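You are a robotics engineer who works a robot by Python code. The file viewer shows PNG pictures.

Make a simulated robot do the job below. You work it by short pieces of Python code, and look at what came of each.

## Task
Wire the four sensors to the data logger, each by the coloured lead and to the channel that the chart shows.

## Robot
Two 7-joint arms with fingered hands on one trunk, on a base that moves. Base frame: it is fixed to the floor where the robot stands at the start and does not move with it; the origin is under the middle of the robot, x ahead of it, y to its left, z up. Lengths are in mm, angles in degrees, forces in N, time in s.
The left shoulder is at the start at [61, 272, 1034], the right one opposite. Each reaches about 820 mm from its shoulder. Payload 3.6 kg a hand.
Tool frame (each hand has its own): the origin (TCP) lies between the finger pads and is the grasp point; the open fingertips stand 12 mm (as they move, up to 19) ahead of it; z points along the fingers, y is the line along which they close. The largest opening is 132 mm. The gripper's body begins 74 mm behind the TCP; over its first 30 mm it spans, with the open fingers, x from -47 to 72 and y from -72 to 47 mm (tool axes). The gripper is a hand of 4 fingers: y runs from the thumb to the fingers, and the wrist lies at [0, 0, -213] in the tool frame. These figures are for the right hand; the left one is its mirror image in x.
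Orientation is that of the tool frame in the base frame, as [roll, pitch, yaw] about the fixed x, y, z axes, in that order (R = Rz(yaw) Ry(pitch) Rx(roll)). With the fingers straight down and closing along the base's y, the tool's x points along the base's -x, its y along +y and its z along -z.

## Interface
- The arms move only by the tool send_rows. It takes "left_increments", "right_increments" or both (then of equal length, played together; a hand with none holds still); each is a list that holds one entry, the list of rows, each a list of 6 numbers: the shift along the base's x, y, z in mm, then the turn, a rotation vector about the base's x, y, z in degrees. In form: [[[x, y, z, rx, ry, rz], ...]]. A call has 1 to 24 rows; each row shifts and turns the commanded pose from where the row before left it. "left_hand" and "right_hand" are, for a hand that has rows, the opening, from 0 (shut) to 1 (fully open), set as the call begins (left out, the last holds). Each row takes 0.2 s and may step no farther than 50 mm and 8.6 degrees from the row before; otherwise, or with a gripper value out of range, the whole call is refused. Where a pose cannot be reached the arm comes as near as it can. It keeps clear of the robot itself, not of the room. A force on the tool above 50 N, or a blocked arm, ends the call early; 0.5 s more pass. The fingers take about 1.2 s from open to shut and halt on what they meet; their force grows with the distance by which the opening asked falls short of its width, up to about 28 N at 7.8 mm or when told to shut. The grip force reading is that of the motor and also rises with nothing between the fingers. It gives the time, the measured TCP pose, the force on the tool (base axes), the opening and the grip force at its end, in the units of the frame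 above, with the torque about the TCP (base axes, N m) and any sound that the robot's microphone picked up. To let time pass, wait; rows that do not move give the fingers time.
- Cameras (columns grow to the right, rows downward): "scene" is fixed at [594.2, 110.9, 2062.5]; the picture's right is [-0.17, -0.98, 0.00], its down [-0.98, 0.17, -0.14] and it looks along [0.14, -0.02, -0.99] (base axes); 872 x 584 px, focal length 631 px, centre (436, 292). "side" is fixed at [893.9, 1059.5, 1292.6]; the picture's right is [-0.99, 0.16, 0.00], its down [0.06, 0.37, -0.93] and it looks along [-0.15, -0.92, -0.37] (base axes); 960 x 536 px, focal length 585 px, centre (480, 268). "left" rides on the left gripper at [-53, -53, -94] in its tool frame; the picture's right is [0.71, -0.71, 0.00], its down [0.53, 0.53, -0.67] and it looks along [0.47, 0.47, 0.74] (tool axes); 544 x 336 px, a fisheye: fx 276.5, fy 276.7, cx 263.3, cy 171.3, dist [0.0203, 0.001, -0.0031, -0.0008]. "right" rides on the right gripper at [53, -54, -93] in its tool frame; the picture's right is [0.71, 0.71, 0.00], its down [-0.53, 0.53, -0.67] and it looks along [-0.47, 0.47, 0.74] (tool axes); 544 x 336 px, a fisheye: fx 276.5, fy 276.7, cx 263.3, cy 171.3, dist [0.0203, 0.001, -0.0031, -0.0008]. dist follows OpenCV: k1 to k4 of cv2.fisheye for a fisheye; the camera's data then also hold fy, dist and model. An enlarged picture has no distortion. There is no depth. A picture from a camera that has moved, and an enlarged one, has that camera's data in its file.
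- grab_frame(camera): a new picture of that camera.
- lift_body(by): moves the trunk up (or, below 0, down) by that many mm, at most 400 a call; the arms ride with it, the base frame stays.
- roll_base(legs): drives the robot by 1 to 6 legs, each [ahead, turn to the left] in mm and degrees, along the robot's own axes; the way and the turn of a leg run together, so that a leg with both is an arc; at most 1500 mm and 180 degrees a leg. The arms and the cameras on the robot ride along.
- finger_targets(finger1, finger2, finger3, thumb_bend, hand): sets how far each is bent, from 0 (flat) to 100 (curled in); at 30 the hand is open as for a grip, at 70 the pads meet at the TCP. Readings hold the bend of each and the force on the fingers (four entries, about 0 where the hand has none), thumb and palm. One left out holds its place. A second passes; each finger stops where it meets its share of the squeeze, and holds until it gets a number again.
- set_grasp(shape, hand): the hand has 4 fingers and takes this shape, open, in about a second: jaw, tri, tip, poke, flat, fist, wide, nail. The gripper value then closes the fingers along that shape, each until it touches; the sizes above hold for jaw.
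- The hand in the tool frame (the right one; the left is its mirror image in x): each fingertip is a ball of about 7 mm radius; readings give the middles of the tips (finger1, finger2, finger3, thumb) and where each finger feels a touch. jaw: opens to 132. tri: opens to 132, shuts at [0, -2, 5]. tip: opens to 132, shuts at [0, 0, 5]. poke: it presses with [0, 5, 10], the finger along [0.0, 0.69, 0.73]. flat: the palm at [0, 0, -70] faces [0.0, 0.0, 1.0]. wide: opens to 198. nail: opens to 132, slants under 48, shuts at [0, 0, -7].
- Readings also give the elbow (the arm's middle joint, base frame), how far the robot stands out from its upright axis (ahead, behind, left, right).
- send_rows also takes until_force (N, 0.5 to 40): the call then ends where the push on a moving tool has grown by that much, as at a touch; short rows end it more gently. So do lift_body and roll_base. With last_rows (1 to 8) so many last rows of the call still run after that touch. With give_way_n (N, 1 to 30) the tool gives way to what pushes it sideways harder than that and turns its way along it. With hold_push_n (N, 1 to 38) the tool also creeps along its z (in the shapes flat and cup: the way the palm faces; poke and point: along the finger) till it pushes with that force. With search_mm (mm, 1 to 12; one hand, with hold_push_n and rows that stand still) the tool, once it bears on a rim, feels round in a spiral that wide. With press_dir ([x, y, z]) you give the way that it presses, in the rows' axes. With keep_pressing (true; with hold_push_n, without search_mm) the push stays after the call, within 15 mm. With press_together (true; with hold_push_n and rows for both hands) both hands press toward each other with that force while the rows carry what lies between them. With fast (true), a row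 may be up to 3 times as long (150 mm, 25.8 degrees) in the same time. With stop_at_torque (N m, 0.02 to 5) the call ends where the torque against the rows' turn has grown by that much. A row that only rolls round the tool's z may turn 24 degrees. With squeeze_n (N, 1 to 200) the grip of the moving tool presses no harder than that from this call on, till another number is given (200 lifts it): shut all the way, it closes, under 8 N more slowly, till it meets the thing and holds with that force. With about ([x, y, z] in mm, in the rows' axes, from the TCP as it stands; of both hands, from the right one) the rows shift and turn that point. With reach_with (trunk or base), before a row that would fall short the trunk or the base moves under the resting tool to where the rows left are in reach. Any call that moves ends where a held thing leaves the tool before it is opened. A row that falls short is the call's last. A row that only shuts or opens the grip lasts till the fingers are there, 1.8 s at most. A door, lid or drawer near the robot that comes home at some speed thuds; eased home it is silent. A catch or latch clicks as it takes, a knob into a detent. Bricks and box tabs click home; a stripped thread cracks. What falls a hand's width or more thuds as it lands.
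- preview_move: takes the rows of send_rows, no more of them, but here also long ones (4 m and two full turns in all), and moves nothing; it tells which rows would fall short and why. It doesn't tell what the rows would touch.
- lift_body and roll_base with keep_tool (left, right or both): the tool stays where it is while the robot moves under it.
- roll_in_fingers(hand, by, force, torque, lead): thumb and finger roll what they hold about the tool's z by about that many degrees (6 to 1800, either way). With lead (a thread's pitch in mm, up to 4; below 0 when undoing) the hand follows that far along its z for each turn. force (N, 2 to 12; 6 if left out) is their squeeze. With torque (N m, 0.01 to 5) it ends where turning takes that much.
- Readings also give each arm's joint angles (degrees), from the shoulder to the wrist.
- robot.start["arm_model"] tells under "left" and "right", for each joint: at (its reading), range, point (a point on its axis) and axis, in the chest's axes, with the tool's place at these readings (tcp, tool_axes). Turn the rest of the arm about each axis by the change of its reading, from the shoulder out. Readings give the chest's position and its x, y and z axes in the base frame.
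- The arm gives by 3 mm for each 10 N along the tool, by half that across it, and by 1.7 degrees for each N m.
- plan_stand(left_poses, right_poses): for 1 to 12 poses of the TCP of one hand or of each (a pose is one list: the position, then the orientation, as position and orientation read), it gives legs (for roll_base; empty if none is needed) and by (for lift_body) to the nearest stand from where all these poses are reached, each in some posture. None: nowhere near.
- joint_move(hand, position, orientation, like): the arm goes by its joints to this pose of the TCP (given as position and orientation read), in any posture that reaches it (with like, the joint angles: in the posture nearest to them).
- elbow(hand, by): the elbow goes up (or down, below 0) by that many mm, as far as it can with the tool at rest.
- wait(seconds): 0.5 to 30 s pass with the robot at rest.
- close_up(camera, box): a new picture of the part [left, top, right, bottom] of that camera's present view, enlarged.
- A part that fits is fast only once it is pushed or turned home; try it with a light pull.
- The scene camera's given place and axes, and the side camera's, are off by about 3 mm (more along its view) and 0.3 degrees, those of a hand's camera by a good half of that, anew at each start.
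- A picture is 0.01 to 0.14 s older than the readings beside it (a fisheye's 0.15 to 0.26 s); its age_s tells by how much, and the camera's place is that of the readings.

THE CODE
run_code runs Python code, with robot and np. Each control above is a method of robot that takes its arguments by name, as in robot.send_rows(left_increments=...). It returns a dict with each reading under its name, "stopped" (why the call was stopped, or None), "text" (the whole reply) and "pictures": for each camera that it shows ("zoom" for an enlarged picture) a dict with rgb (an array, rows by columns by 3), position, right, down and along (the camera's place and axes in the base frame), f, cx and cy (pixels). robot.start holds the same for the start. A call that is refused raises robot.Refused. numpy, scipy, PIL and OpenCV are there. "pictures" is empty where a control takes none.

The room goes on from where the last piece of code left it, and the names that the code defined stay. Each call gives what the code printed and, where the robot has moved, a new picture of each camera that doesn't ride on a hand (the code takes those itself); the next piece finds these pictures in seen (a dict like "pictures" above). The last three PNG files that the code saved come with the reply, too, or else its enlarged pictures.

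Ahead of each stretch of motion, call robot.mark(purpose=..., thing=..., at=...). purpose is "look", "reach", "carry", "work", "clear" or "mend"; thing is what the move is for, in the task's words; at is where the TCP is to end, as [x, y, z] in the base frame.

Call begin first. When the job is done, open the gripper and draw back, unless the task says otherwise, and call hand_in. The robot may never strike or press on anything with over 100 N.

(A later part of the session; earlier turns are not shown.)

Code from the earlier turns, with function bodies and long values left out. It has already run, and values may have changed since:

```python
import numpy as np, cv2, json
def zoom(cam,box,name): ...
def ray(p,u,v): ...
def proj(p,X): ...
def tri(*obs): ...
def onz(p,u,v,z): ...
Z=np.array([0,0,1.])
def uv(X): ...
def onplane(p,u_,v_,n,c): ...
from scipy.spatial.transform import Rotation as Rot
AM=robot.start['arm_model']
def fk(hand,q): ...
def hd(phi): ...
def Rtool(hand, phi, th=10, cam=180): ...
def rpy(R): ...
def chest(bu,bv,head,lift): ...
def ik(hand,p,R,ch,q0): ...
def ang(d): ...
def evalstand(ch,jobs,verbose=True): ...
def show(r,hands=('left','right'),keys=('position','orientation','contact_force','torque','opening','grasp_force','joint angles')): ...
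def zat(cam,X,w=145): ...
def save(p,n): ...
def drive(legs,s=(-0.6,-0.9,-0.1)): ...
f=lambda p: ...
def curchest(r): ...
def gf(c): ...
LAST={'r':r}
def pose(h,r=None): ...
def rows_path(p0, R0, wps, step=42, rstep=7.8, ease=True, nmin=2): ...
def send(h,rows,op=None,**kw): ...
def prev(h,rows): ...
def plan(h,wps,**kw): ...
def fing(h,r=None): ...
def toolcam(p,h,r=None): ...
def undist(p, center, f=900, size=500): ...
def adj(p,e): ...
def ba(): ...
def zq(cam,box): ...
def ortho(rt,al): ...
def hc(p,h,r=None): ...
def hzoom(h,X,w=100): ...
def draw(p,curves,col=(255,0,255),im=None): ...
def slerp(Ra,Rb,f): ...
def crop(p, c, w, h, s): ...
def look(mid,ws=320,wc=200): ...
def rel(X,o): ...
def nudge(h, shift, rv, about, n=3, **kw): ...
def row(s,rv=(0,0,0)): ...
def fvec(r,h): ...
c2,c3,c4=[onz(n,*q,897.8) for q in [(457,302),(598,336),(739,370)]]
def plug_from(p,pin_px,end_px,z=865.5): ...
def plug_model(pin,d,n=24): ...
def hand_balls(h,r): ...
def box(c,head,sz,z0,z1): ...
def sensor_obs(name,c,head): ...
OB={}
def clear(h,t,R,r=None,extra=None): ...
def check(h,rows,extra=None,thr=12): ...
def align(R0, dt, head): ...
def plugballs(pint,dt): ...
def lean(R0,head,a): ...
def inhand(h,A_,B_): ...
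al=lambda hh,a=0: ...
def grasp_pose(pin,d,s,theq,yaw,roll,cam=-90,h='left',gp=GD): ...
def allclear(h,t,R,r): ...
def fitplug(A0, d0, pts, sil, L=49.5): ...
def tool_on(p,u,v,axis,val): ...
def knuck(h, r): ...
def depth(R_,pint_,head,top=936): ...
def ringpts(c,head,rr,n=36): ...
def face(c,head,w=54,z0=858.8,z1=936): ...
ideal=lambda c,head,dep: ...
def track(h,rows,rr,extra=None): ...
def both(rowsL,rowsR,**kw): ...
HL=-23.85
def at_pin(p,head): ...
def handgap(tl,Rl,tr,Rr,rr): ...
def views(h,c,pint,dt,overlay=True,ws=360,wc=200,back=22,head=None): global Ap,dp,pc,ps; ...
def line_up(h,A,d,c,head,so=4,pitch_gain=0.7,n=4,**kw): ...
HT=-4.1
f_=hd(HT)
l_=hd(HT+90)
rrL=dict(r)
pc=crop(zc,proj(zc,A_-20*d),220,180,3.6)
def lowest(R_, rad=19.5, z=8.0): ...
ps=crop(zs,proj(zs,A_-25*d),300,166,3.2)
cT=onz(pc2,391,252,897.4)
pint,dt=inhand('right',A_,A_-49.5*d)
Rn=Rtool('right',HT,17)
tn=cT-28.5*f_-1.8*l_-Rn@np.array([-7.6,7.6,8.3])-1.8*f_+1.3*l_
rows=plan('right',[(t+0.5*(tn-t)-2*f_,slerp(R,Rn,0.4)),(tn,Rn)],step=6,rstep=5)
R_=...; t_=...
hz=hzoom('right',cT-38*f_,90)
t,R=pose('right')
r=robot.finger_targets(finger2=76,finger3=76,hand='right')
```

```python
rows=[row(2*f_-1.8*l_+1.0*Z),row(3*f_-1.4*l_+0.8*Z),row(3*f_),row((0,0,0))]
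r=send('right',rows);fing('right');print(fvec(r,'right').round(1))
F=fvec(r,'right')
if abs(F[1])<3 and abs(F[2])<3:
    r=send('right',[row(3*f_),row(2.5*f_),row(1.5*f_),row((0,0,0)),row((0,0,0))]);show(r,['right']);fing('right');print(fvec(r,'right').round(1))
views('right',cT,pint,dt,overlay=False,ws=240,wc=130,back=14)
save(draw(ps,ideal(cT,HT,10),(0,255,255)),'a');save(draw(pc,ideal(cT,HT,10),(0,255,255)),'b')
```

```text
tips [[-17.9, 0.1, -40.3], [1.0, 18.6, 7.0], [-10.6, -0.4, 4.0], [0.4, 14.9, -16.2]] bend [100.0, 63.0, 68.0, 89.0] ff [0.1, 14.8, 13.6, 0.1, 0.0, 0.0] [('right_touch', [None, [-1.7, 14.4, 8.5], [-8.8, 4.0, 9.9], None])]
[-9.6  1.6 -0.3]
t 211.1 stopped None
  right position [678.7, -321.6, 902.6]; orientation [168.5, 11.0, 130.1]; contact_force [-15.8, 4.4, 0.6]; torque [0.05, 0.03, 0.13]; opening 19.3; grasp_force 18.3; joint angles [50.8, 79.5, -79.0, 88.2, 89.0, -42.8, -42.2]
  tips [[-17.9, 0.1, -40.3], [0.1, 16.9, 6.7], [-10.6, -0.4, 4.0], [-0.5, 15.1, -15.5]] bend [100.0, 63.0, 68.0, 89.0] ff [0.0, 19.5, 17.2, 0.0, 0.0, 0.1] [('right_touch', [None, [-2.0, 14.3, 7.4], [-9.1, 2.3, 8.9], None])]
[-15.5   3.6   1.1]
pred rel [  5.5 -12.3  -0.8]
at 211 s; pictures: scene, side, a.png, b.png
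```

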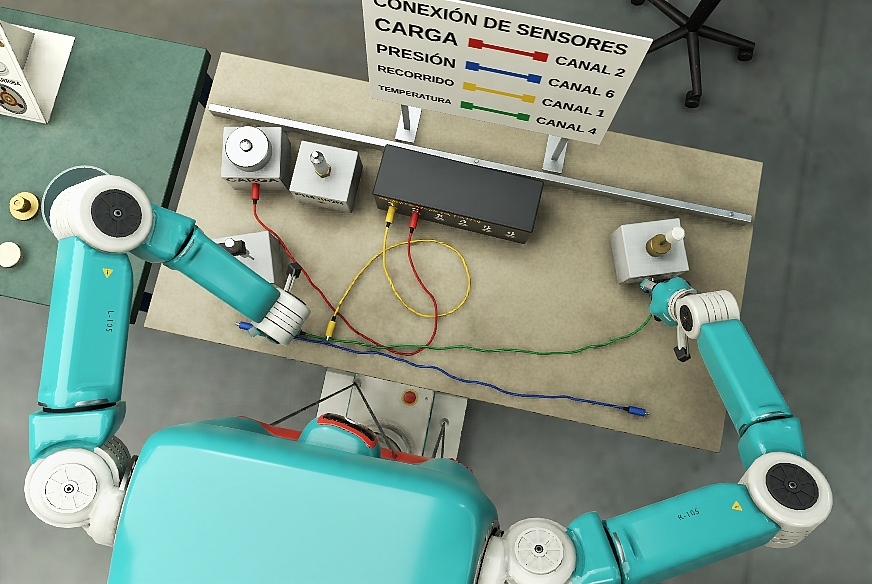

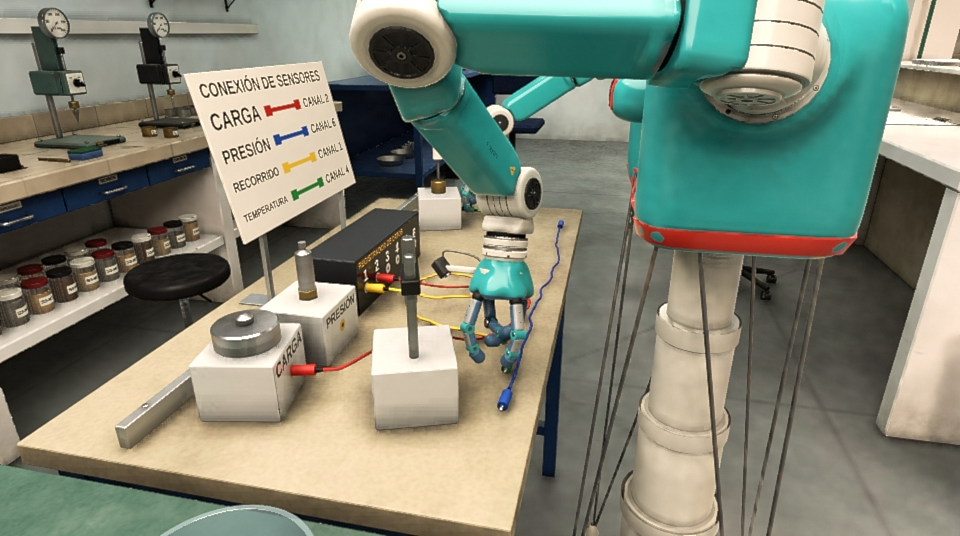

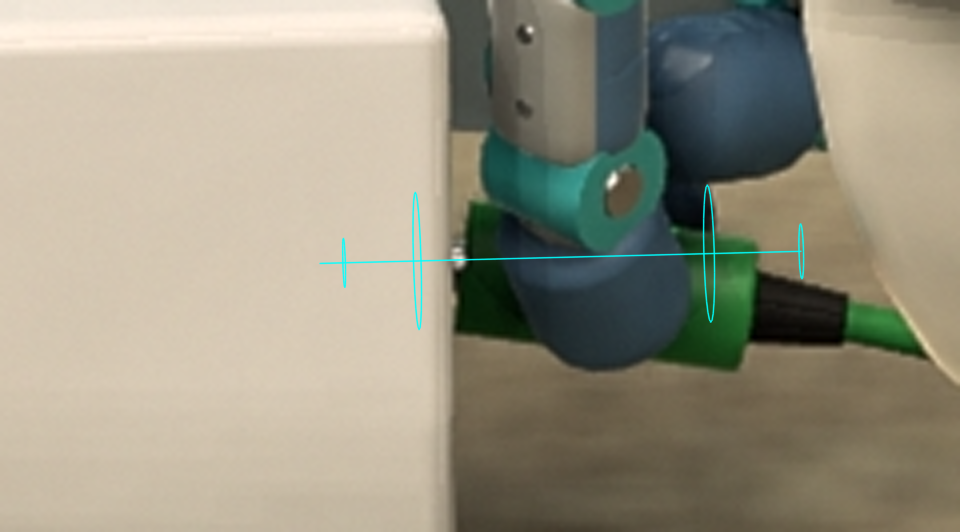

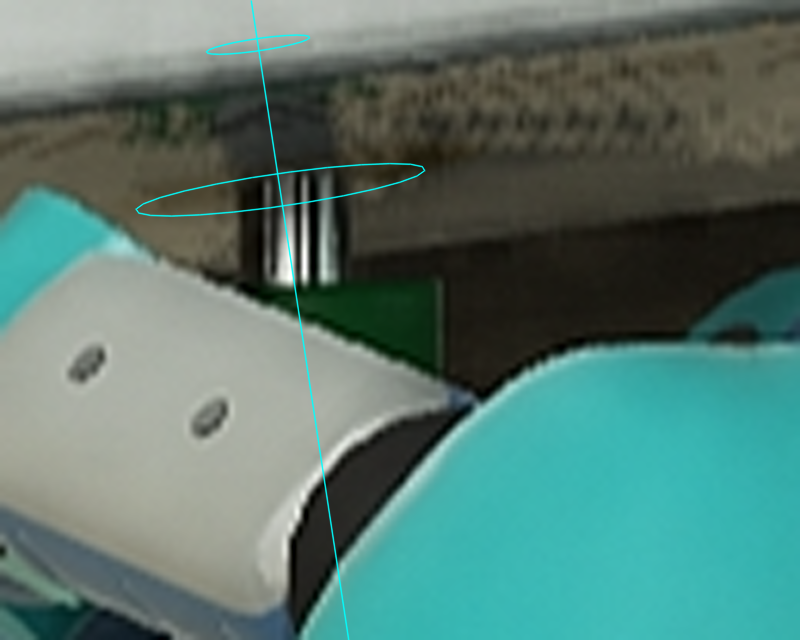

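```python
rows=[row(-0.5*f_-1.0*l_+1.7*Z),row(-1.0*l_+1.7*Z),row(-0.5*l_+1.0*Z),row((0,0,0)),row((0,0,0))]
r=send('right',rows);show(r,['right']);fing('right');print(fvec(r,'right').round(1))
views('right',cT,pint,dt,overlay=False,ws=240,wc=130,back=14)
save(draw(ps,ideal(cT,HT,10),(0,255,255)),'a');save(draw(pc,ideal(cT,HT,10),(0,255,255)),'b')
zc2=zat('scene',cT);pc2=crop(zc2,proj(zc2,cT+30*f_),480,380,2);save(draw(pc2,face(cT,HT),(0,255,255)),'c')
```

```text
t 212.2 stopped None
  right position [681.8, -323.5, 906.2]; orientation [168.1, 11.1, 130.0]; contact_force [-9.3, 5.0, -1.2]; torque [0.03, 0.05, 0.16]; opening 19.2; grasp_force 13.7; joint angles [51.1, 79.6, -78.6, 88.0, 89.6, -43.1, -42.5]
  tips [[-17.9, 0.1, -40.3], [0.1, 16.9, 6.7], [-10.6, -0.4, 4.0], [-0.5, 15.1, -15.5]] bend [100.0, 63.0, 68.0, 90.0] ff [0.0, 16.0, 12.6, 0.1, 0.0, 0.0] [('right_touch', [None, [-2.2, 13.9, 9.4], [-8.8, 2.8, 9.6], None])]
[-9.3  3.9 -0.4]
pred rel [  8.8 -14.    3. ]
at 212 s; pictures: scene, side, a.png, b.png, c.png
```

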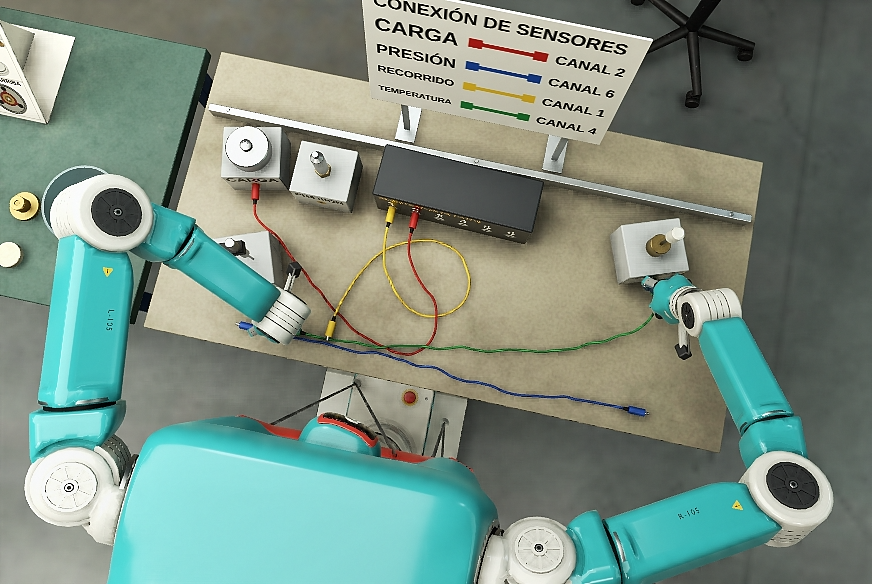

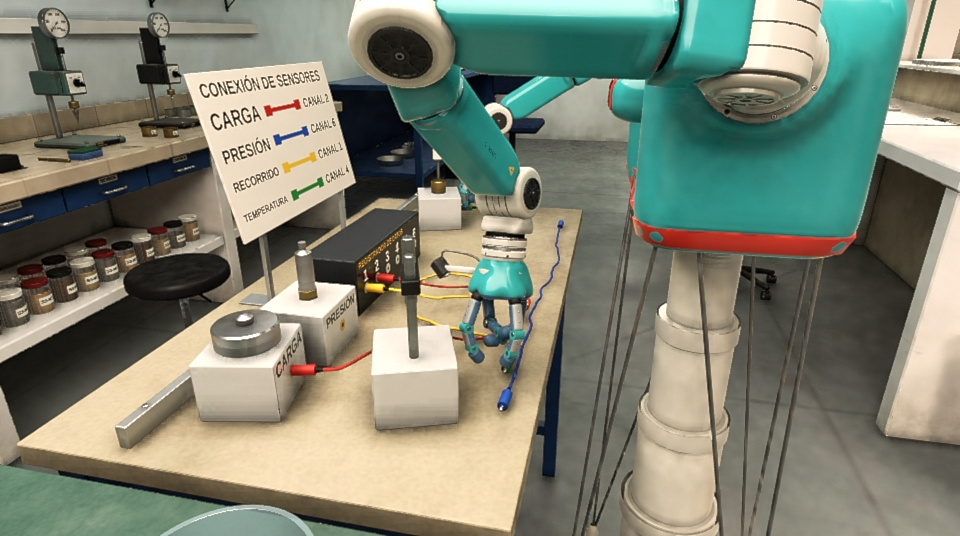

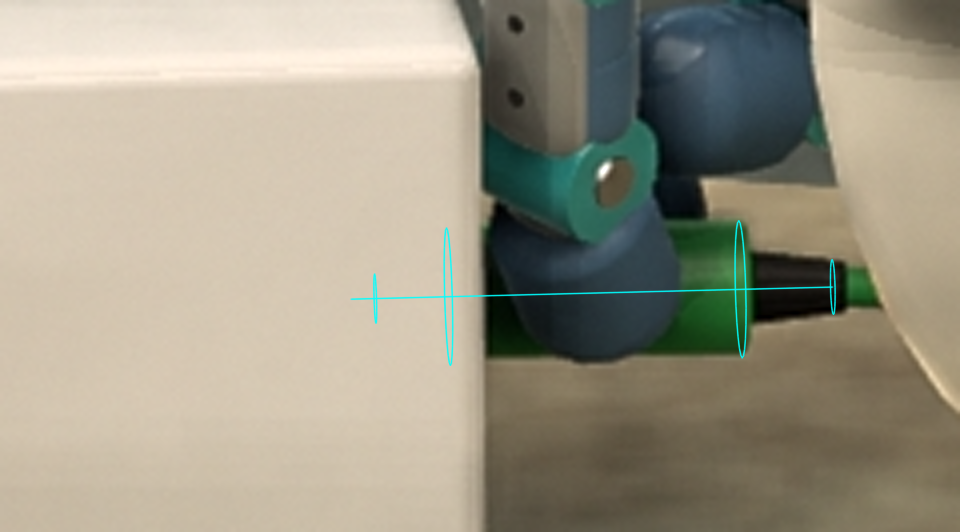

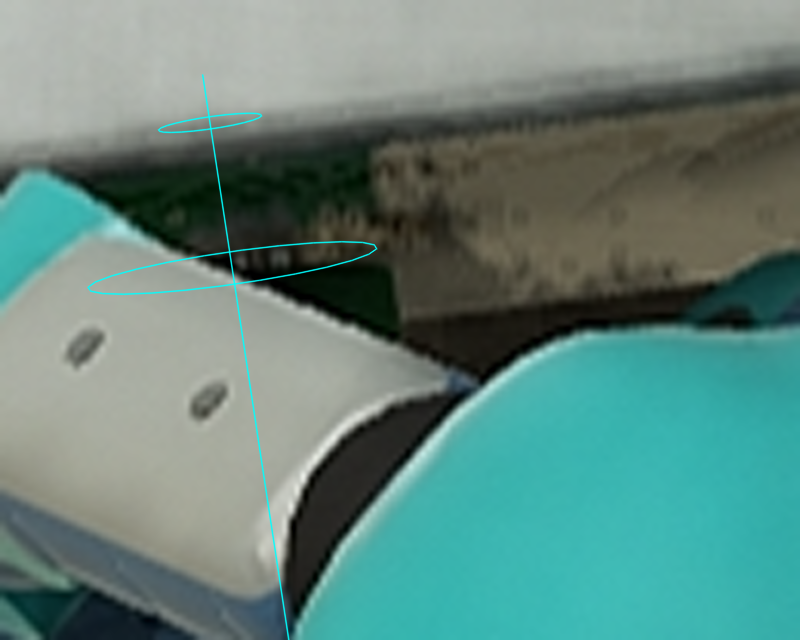

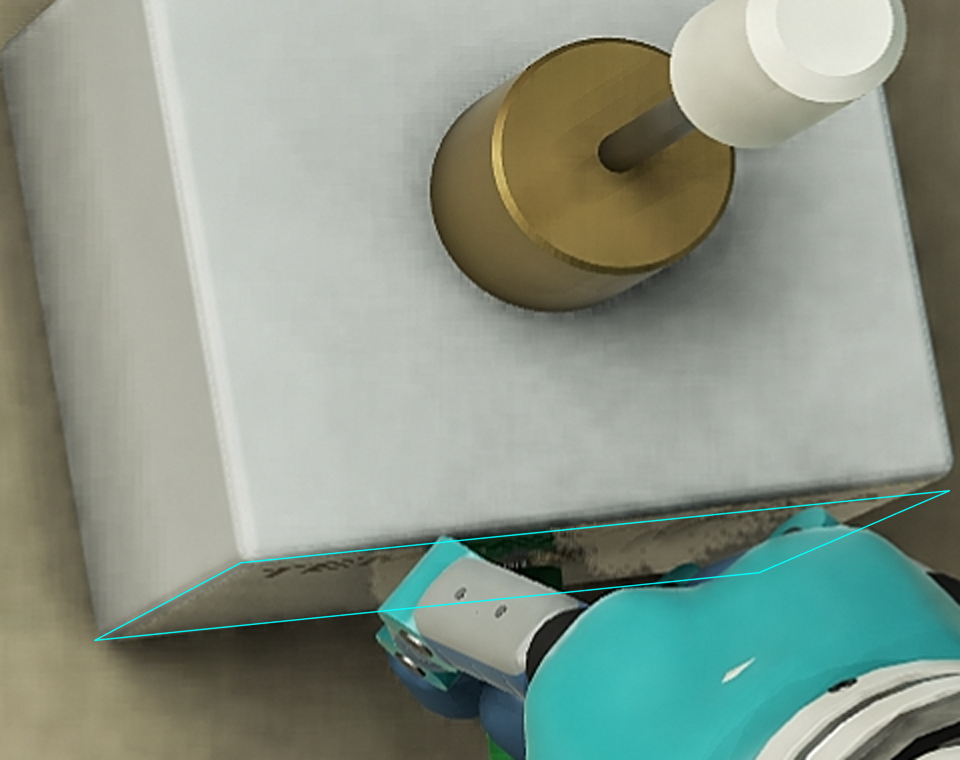

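```python
HT=-2.9;f_=hd(HT);l_=hd(HT+90);cT=cT+1.2*f_-0.8*l_
rows=[row(2.5*f_+0.6*l_+0.3*Z),row(2*f_+0.6*l_+0.3*Z),row(1.5*f_),row((0,0,0)),row((0,0,0))]
r=send('right',rows);show(r,['right']);fing('right');print(fvec(r,'right').round(1))
views('right',cT,pint,dt,overlay=False,ws=240,wc=130,back=14)
save(draw(ps,ideal(cT,HT,10),(0,255,255)),'a');save(draw(pc,ideal(cT,HT,10),(0,255,255)),'b')
zc2=zat('scene',cT);pc2=crop(zc2,proj(zc2,cT+30*f_),480,380,2);save(draw(pc2,face(cT,HT),(0,255,255)),'c')
```

```text
t 213.3 stopped None
  right position [684.1, -322.8, 907.6]; orientation [168.6, 10.9, 130.0]; contact_force [-14.0, 4.3, -0.6]; torque [0.03, 0.1, 0.13]; opening 19.4; grasp_force 17.1; joint angles [51.5, 79.1, -78.5, 87.4, 89.6, -43.9, -42.5]
  tips [[-17.9, 0.1, -40.3], [-0.1, 17.1, 6.3], [-10.6, -0.4, 4.0], [-0.5, 15.1, -15.5]] bend [100.0, 63.0, 68.0, 90.0] ff [0.0, 18.5, 15.5, 0.1, 0.0, 0.0] [('right_touch', [None, [-1.9, 15.4, 10.2], [-9.5, 2.7, 9.1], None])]
[-13.4   2.8   0. ]
pred rel [  9.5 -12.6   4.1]
at 213 s; pictures: scene, side, a.png, b.png, c.png
```

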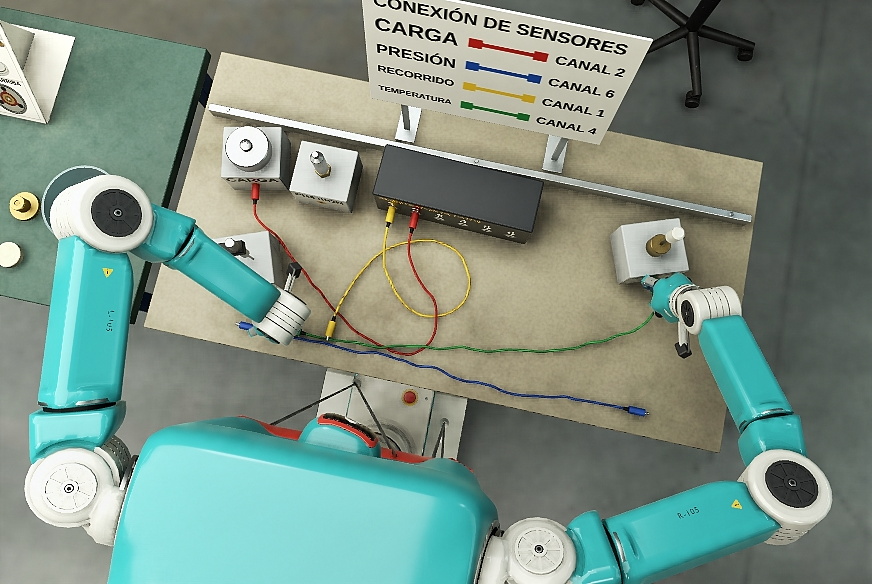

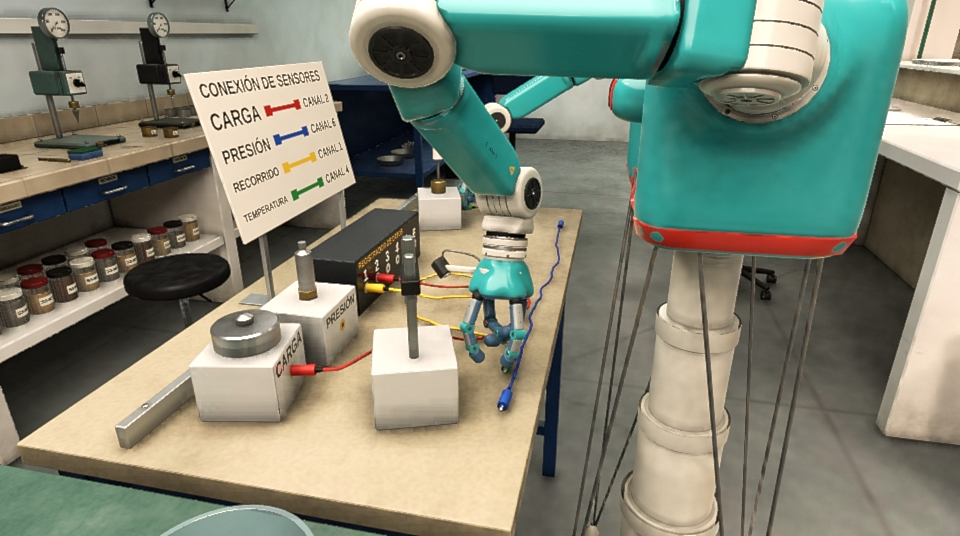

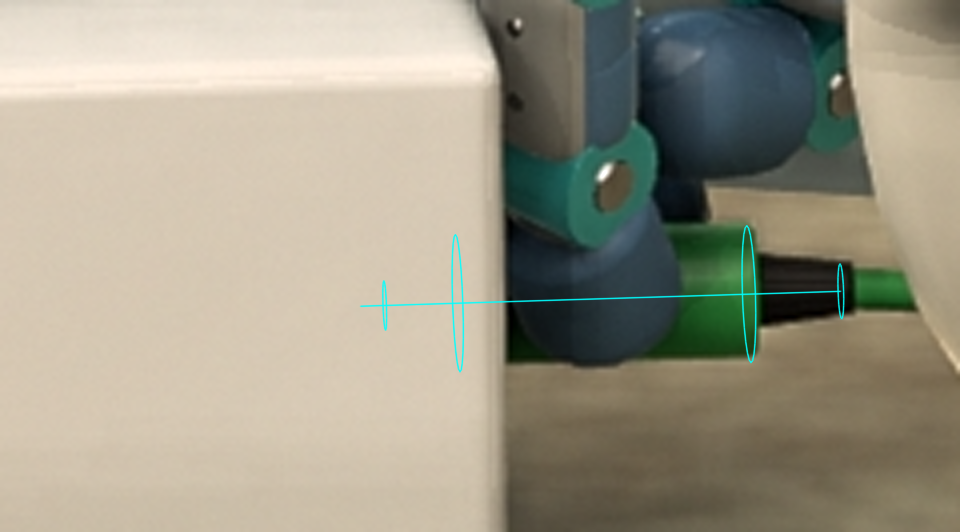

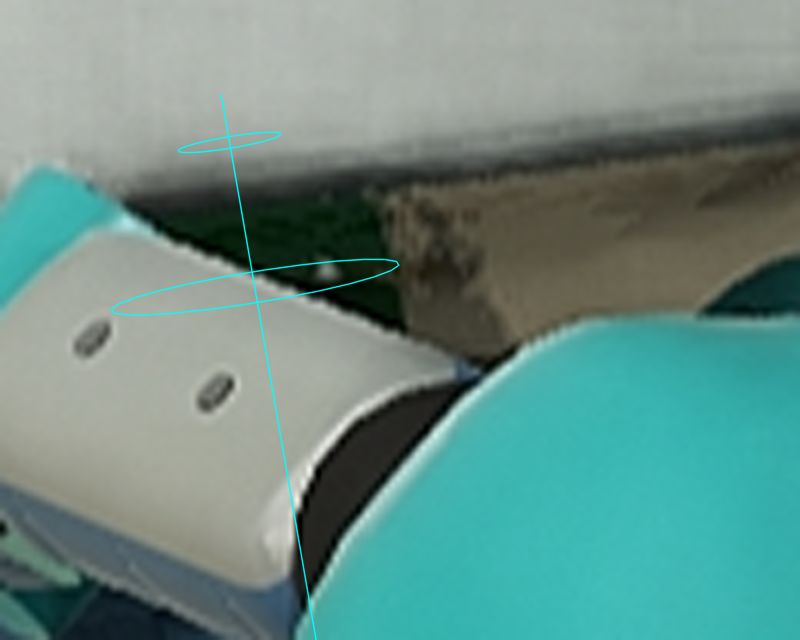

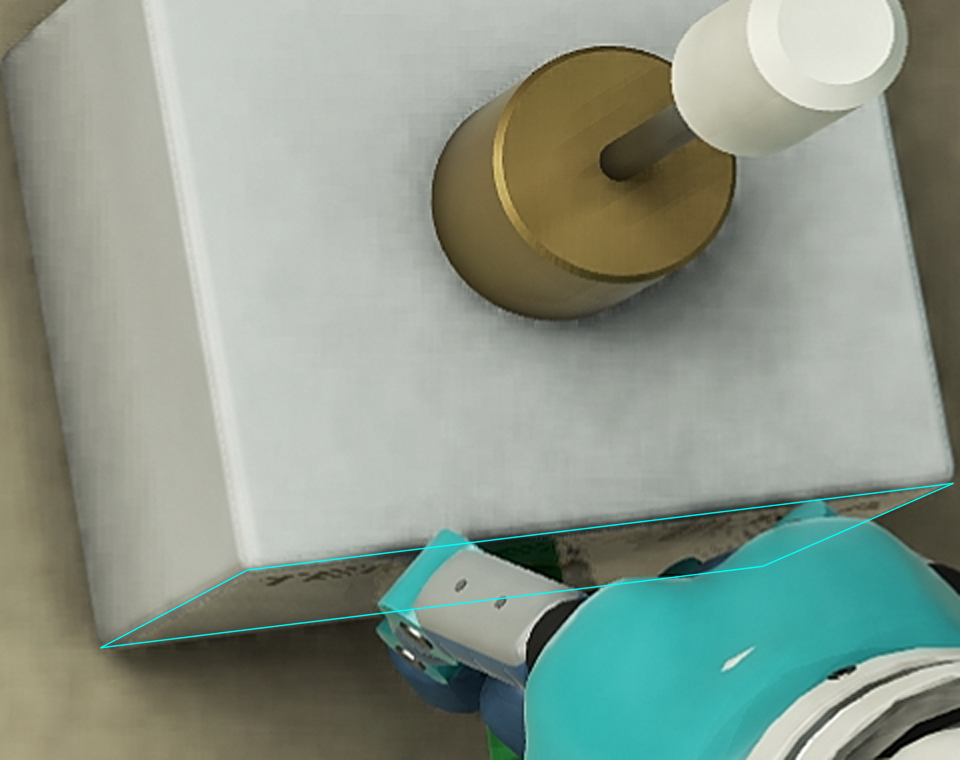

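```python
def bright(p,g=0.5): 
    q=dict(p);q['rgb']=(255*(p['rgb']/255.)**g).astype(np.uint8);return q
acc=[zat('scene',cT) for _ in range(4)];zz=dict(acc[0]);zz['rgb']=np.mean([a['rgb'] for a in acc],0).astype(np.uint8)
pc3=crop(zz,proj(zz,cT-2*f_),90,60,10);save(bright(pc3,0.45),'b')
zs2=zat('side',cT,160);pl=crop(zs2,proj(zs2,cT-10*f_),240,260,3.5);save(draw(pl,face(cT,HT)+ideal(cT,HT,10),(0,255,255)),'a')
```

```text
at 213 s; pictures: b.png, a.png
```

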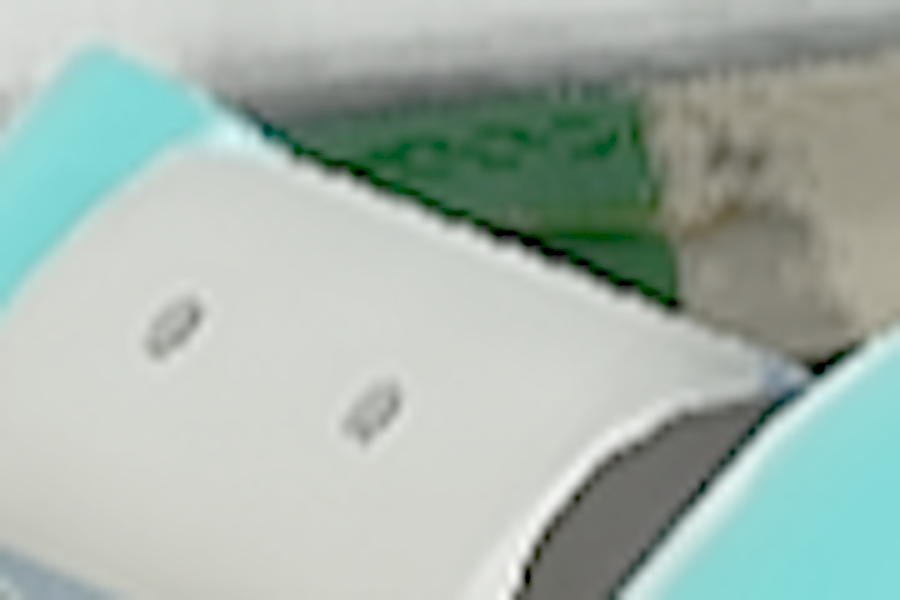

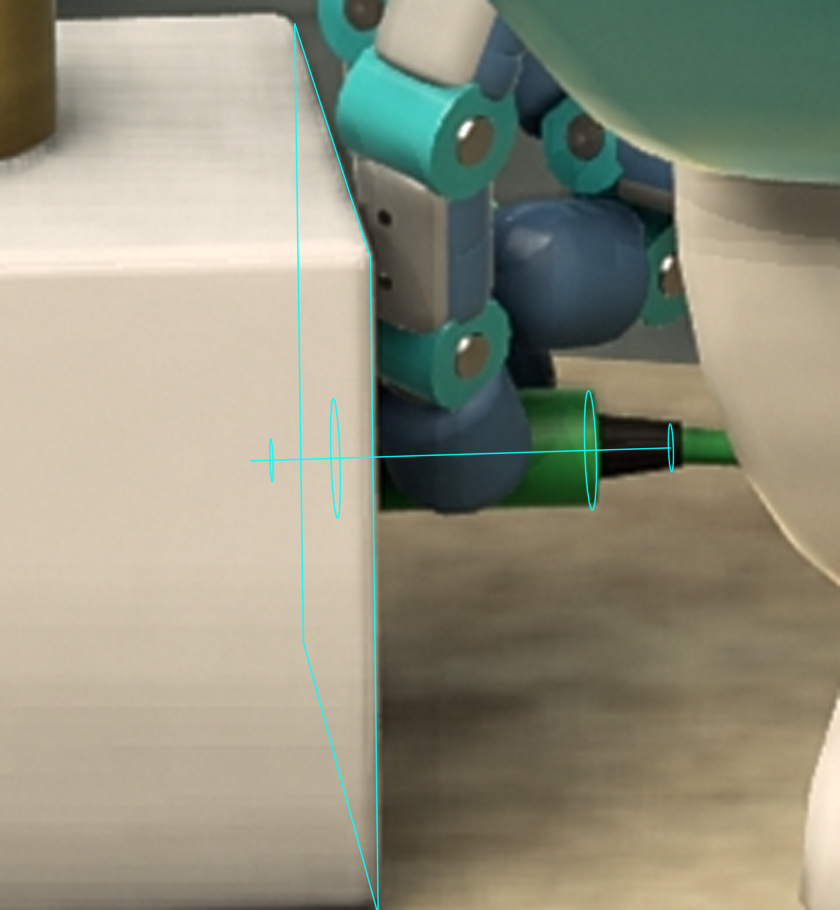

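```python
rows=[row(-5*f_+0.8*l_),row(-5*f_+0.8*l_-0.7*Z),row(-3.5*f_-0.7*Z),row(-1.5*f_),row((0,0,0)),row((0,0,0))]
r=send('right',rows);show(r,['right']);fing('right');print(fvec(r,'right').round(1))
zs2=zat('side',cT,160);pl=crop(zs2,proj(zs2,cT-10*f_),240,260,3.5);save(draw(pl,face(cT,HT)+ideal(cT,HT,10),(0,255,255)),'a')
save(zat('scene',np.array([480,-235,865.5])),'b')
g=hc(gf('left'),'left');save(cv2.resize(g['rgb'],None,fx=2,fy=2),'c')
```

```text
t 214.6 stopped None
  right position [680.7, -323.3, 909.3]; orientation [167.7, 11.9, 129.7]; contact_force [2.9, -1.4, 0.0]; torque [-0.01, -0.02, 0.02]; opening 19.3; grasp_force 6.5; joint angles [50.5, 80.6, -78.3, 89.7, 88.4, -41.9, -41.1]
  tips [[-17.9, 0.1, -40.3], [-0.1, 17.1, 6.3], [-10.6, -0.4, 4.0], [-0.5, 15.1, -15.5]] bend [100.0, 63.0, 68.0, 91.0] ff [0.1, 5.8, 6.9, 0.1, 0.0, 0.0] [('right_touch', [None, [-2.5, 14.7, 11.1], [-10.0, 2.7, 10.7], None])]
[ 3.5 -1.  -1. ]
at 215 s; pictures: scene, side, a.png, b.png, c.png
```

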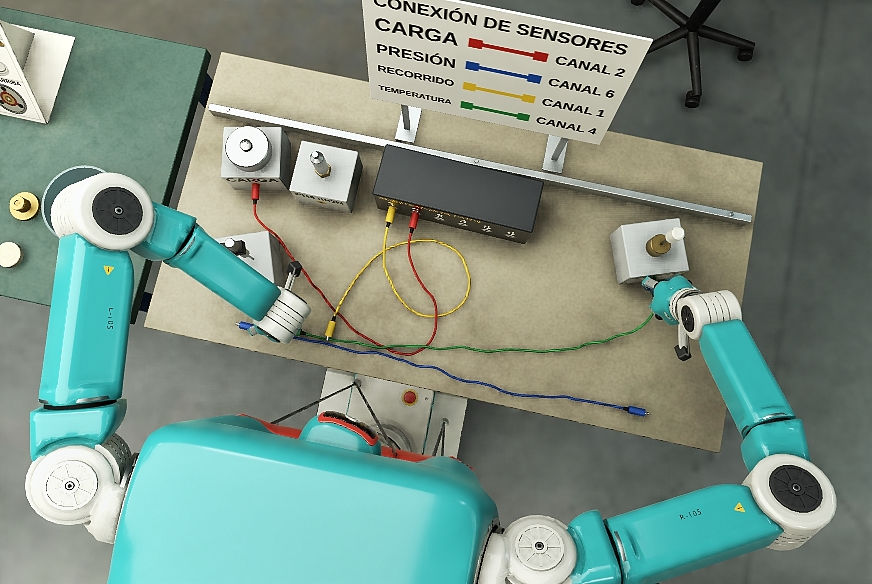

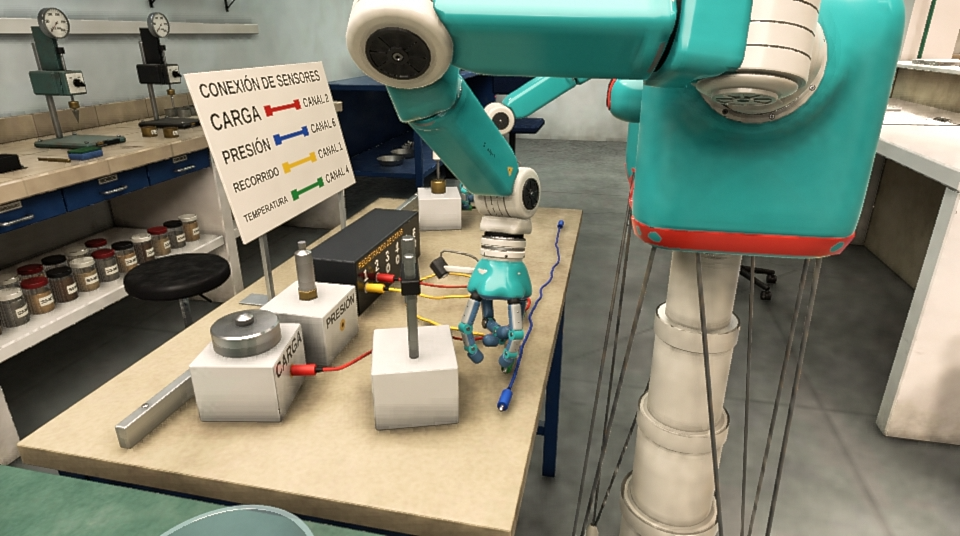

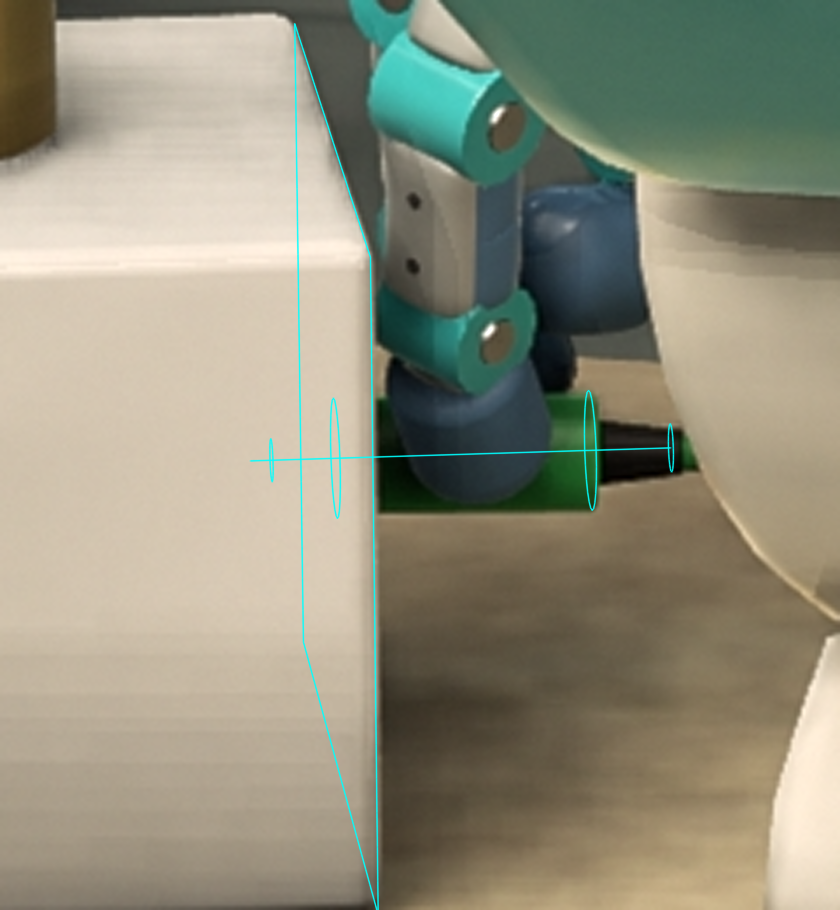

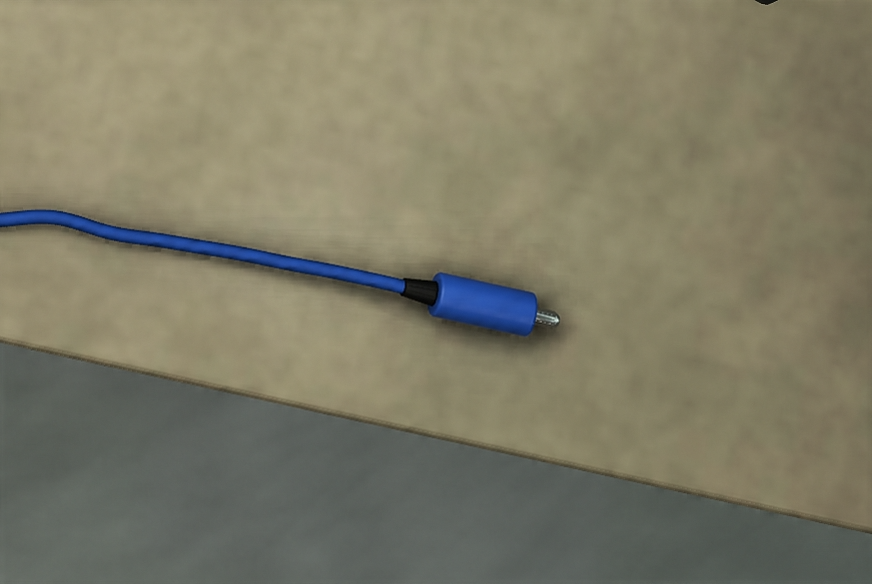

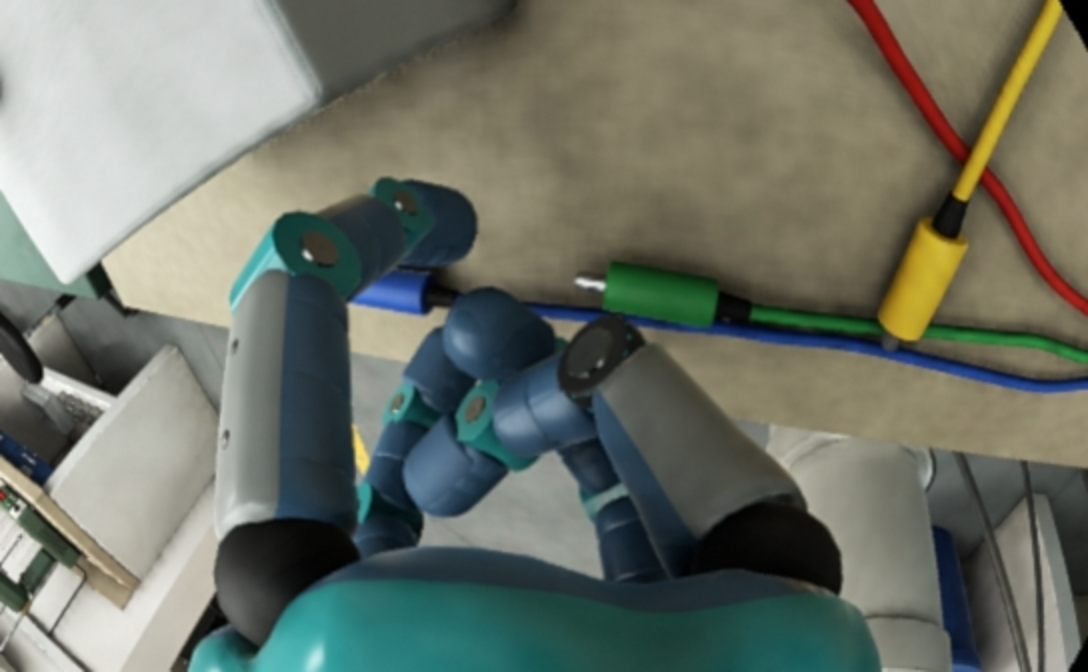

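```python
OB.update(sensor_obs('temp',cT+49*f_,HT))
def longrows(h,poses):
    t_,R_=pose(h);out=[]
    for p_,Rn in poses:
        out.append(np.r_[p_-t_,np.degrees(Rot.from_matrix(Rn@R_.T).as_rotvec())].round(2).tolist());t_,R_=np.array(p_),Rn
    return out
def ins_pose(h,c,head,th,cam,dep=10,s=33):
    R_=Rtool(h,head,th,cam);return (c+(dep-s)*hd(head)-R_@np.array([-7.4,7.4,10]),R_)
for th in (8,14):
    P=[(np.array([725,345,874.]),Rtool('left',64,th,-90)),(np.array([740,250,930.]),Rtool('left',30,th,-90)),(np.array([780,100,930.]),Rtool('left',-10,th,-90)),ins_pose('left',c4,HL,th,-90,-15),ins_pose('left',c4,HL,th,-90,14)]
    print(th,prev('left',longrows('left',P)))
    print(allclear('left',*P[-1],rrL))
```

```text
8 left hand would fall short: row 4, 5 (row 4: the arm would meet the robot's body; short by 19.0 mm and 3.0 degrees; the last pose is in reach with the trunk moved by -100.0 mm; with reach_with the robot looks for a place from which the rows are in reach)
left fingertips at the last pose, as now bent (base frame): [[856.0, 0.0, 903.0], [870.0, 33.0, 903.0], [848.0, 13.0, 925.0], [864.0, 35.0, 942.0]]
{'logger': -10.0}
14 left hand would fall short: row 5 (row 5: the arm would meet the robot's body; short by 19.0 mm and 0.0 degrees; the last pose is in reach with the trunk moved by -100.0 mm; with reach_with the robot looks for a place from which the rows are in reach)
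left fingertips at the last pose, as now bent (base frame): [[855.0, 1.0, 903.0], [869.0, 33.0, 904.0], [846.0, 14.0, 924.0], [860.0, 37.0, 942.0]]
{'logger': -5.3}
at 215 s; pictures: scene, side
```

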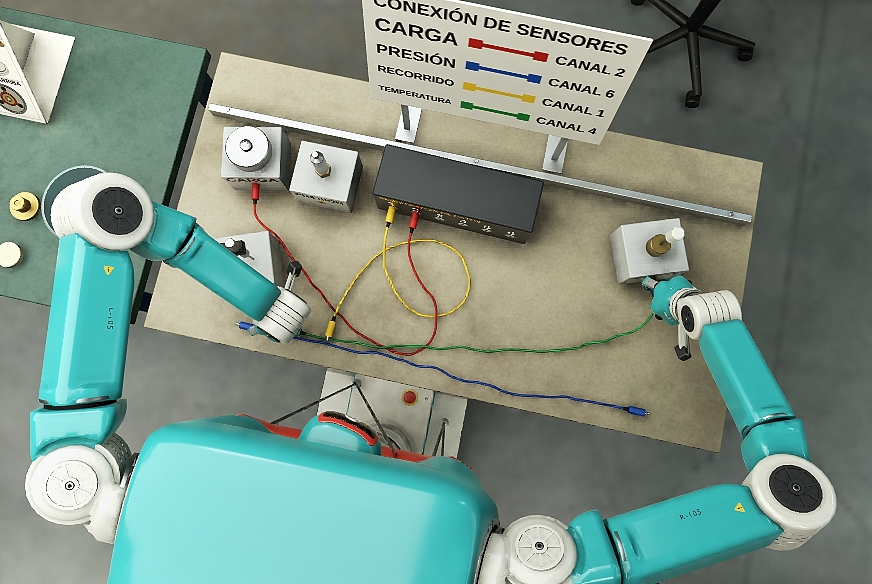

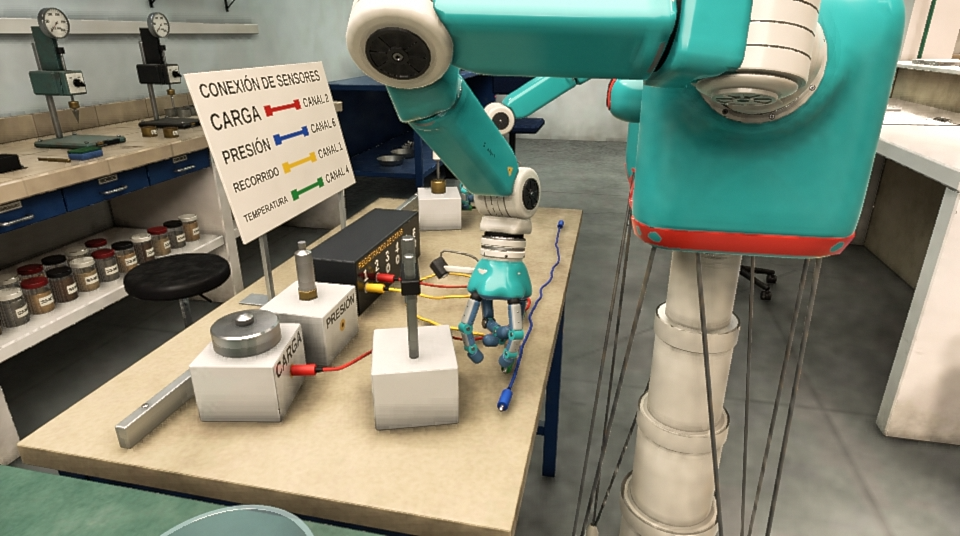

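```python
def plist(P): return [np.r_[p,Rot.from_matrix(R_).as_euler('xyz',degrees=True)].round(1).tolist() for p,R_ in P]
Pp=(np.array([724,345,872.]),Rtool('left',64,14,-90))
for P in ([Pp,ins_pose('left',c4,HL,10,-90,16)],[ins_pose('left',c4,HL,10,-90,16),ins_pose('left',c4,HL,6,-90,16)]):
    q=robot.plan_stand(left_poses=plist(P));print(q['text'])
print(AM['left']['range'])
X=np.array([735,368,865.5]);hz=hzoom('left',X,130);save(hz,'b')
zs=zat('side',X,160);ps=crop(zs,proj(zs,X),400,300,2.4);save(ps,'a')
```

```text
legs: [[0.0, -63.4], [167.7, 0.0], [0.0, 63.4]]
by: 0.0
legs: [[0.0, -45.0], [106.1, 0.0], [0.0, 45.0]]
by: -100.0
[[-66.0, 170.0], [-23.0, 147.0], [-147.0, 147.0], [2.0, 144.0], [-164.0, 164.0], [-115.0, 115.0], [-172.0, 172.0]]
at 215 s; pictures: scene, side, b.png, a.png
```

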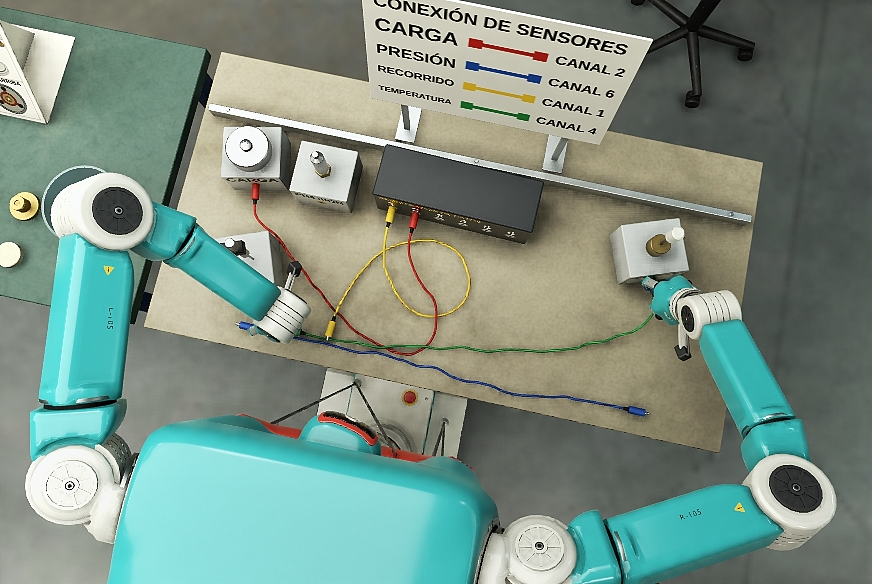

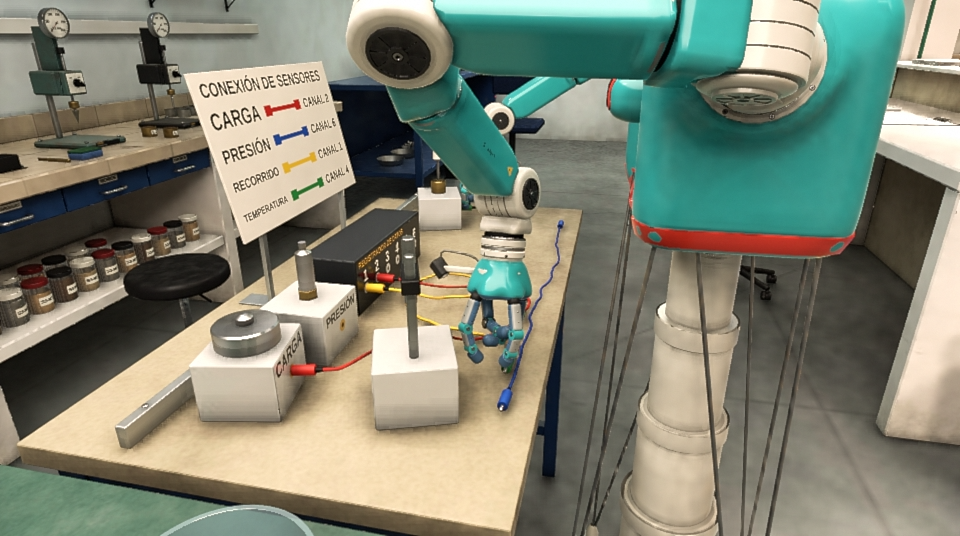

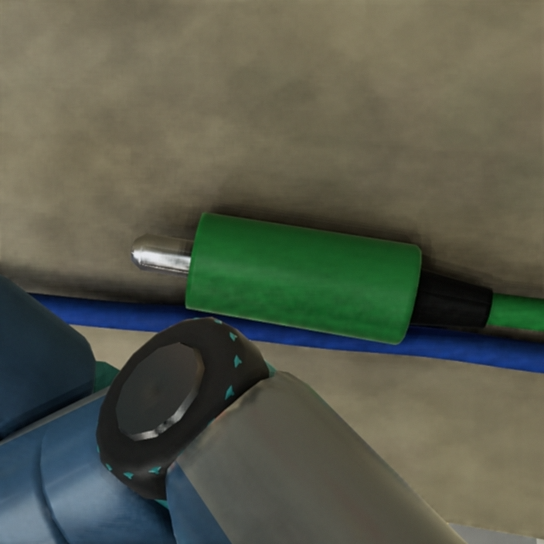

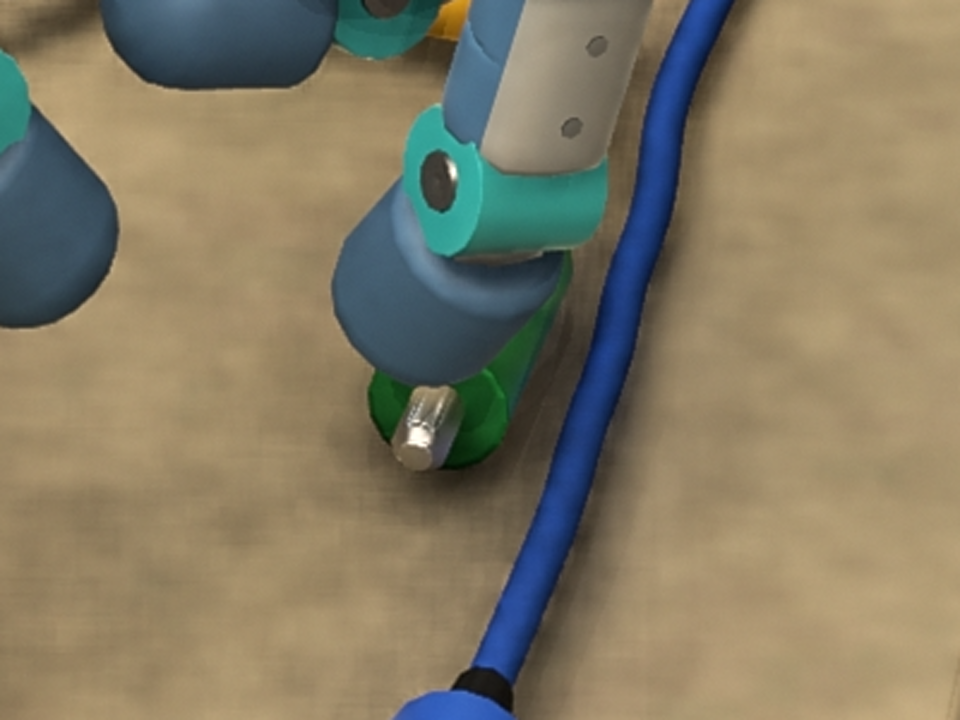

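```python
bc=np.array([417.8,302.5,0])
def emul(P,turn,dz):
    Q=Rot.from_euler('z',-turn,degrees=True).as_matrix()
    return [(bc+Q@(p-bc)-dz*Z,Q@R_) for p,R_ in P]
def ok(h,P):
    tx=prev(h,longrows(h,P)).split('\n')[0]
    return 'OK' if tx.startswith('every') else tx[:150]
c6=c4-92*hd(HL+90);cP=np.array([963.6,268.1,897.8]);HP=-22.5;cR=np.array([819,424,897.8]);HR=-1.4
PL1=[(np.array([755,380,870.]),Rtool('left',64,14,-90)),Pp,(np.array([790,270,930.]),Rtool('left',30,14,-90)),(np.array([810,100,930.]),Rtool('left',-10,14,-90)),ins_pose('left',c4,HL,8,-90,-15),ins_pose('left',c4,HL,8,-90,30)]
PL2=[(np.array([748,428,872.]),Rtool('left',66,14,-90)),(np.array([760,400,930.]),Rtool('left',50,14,-90)),(np.array([850,300,930.]),Rtool('left',0,14,-90)),ins_pose('left',cP,HP,10,-90,25)]
for turn,dz in [(0,-60),(0,-100),(-10,0),(-15,0),(-20,0),(-10,-60),(-15,-60)]:
    print(turn,dz,'| ch4:',ok('left',emul(PL1,turn,dz)),'| pres:',ok('left',emul(PL2,turn,dz)))
```

```text
0 -60 | ch4: left hand would fall short: row 6 (row 6: the arm would meet the robot's body; short by 33.0 mm and 0.0 degrees; no clear posture reaches the last pos | pres: OK
0 -100 | ch4: left hand would fall short: row 6 (row 6: the arm would meet the robot's body; short by 31.0 mm and 0.0 degrees; no clear posture reaches the last pos | pres: OK
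-10 0 | ch4: OK | pres: OK
-15 0 | ch4: OK | pres: OK
-20 0 | ch4: OK | pres: left hand would fall short: row 2, 3 (row 2: joint 3, 4 at its end (1 is at the shoulder); short by 42.0 mm and 10.0 degrees; another posture of the a
-10 -60 | ch4: OK | pres: left hand would fall short: row 2 (row 2: joint 3, 4 at its end (1 is at the shoulder); short by 54.0 mm and 13.0 degrees; another posture of the arm 
-15 -60 | ch4: OK | pres: left hand would fall short: row 1, 2, 3 (row 1: joint 3, 4 at its end (1 is at the shoulder); short by 21.0 mm and 2.0 degrees; another posture of the
at 215 s; pictures: scene, side
```

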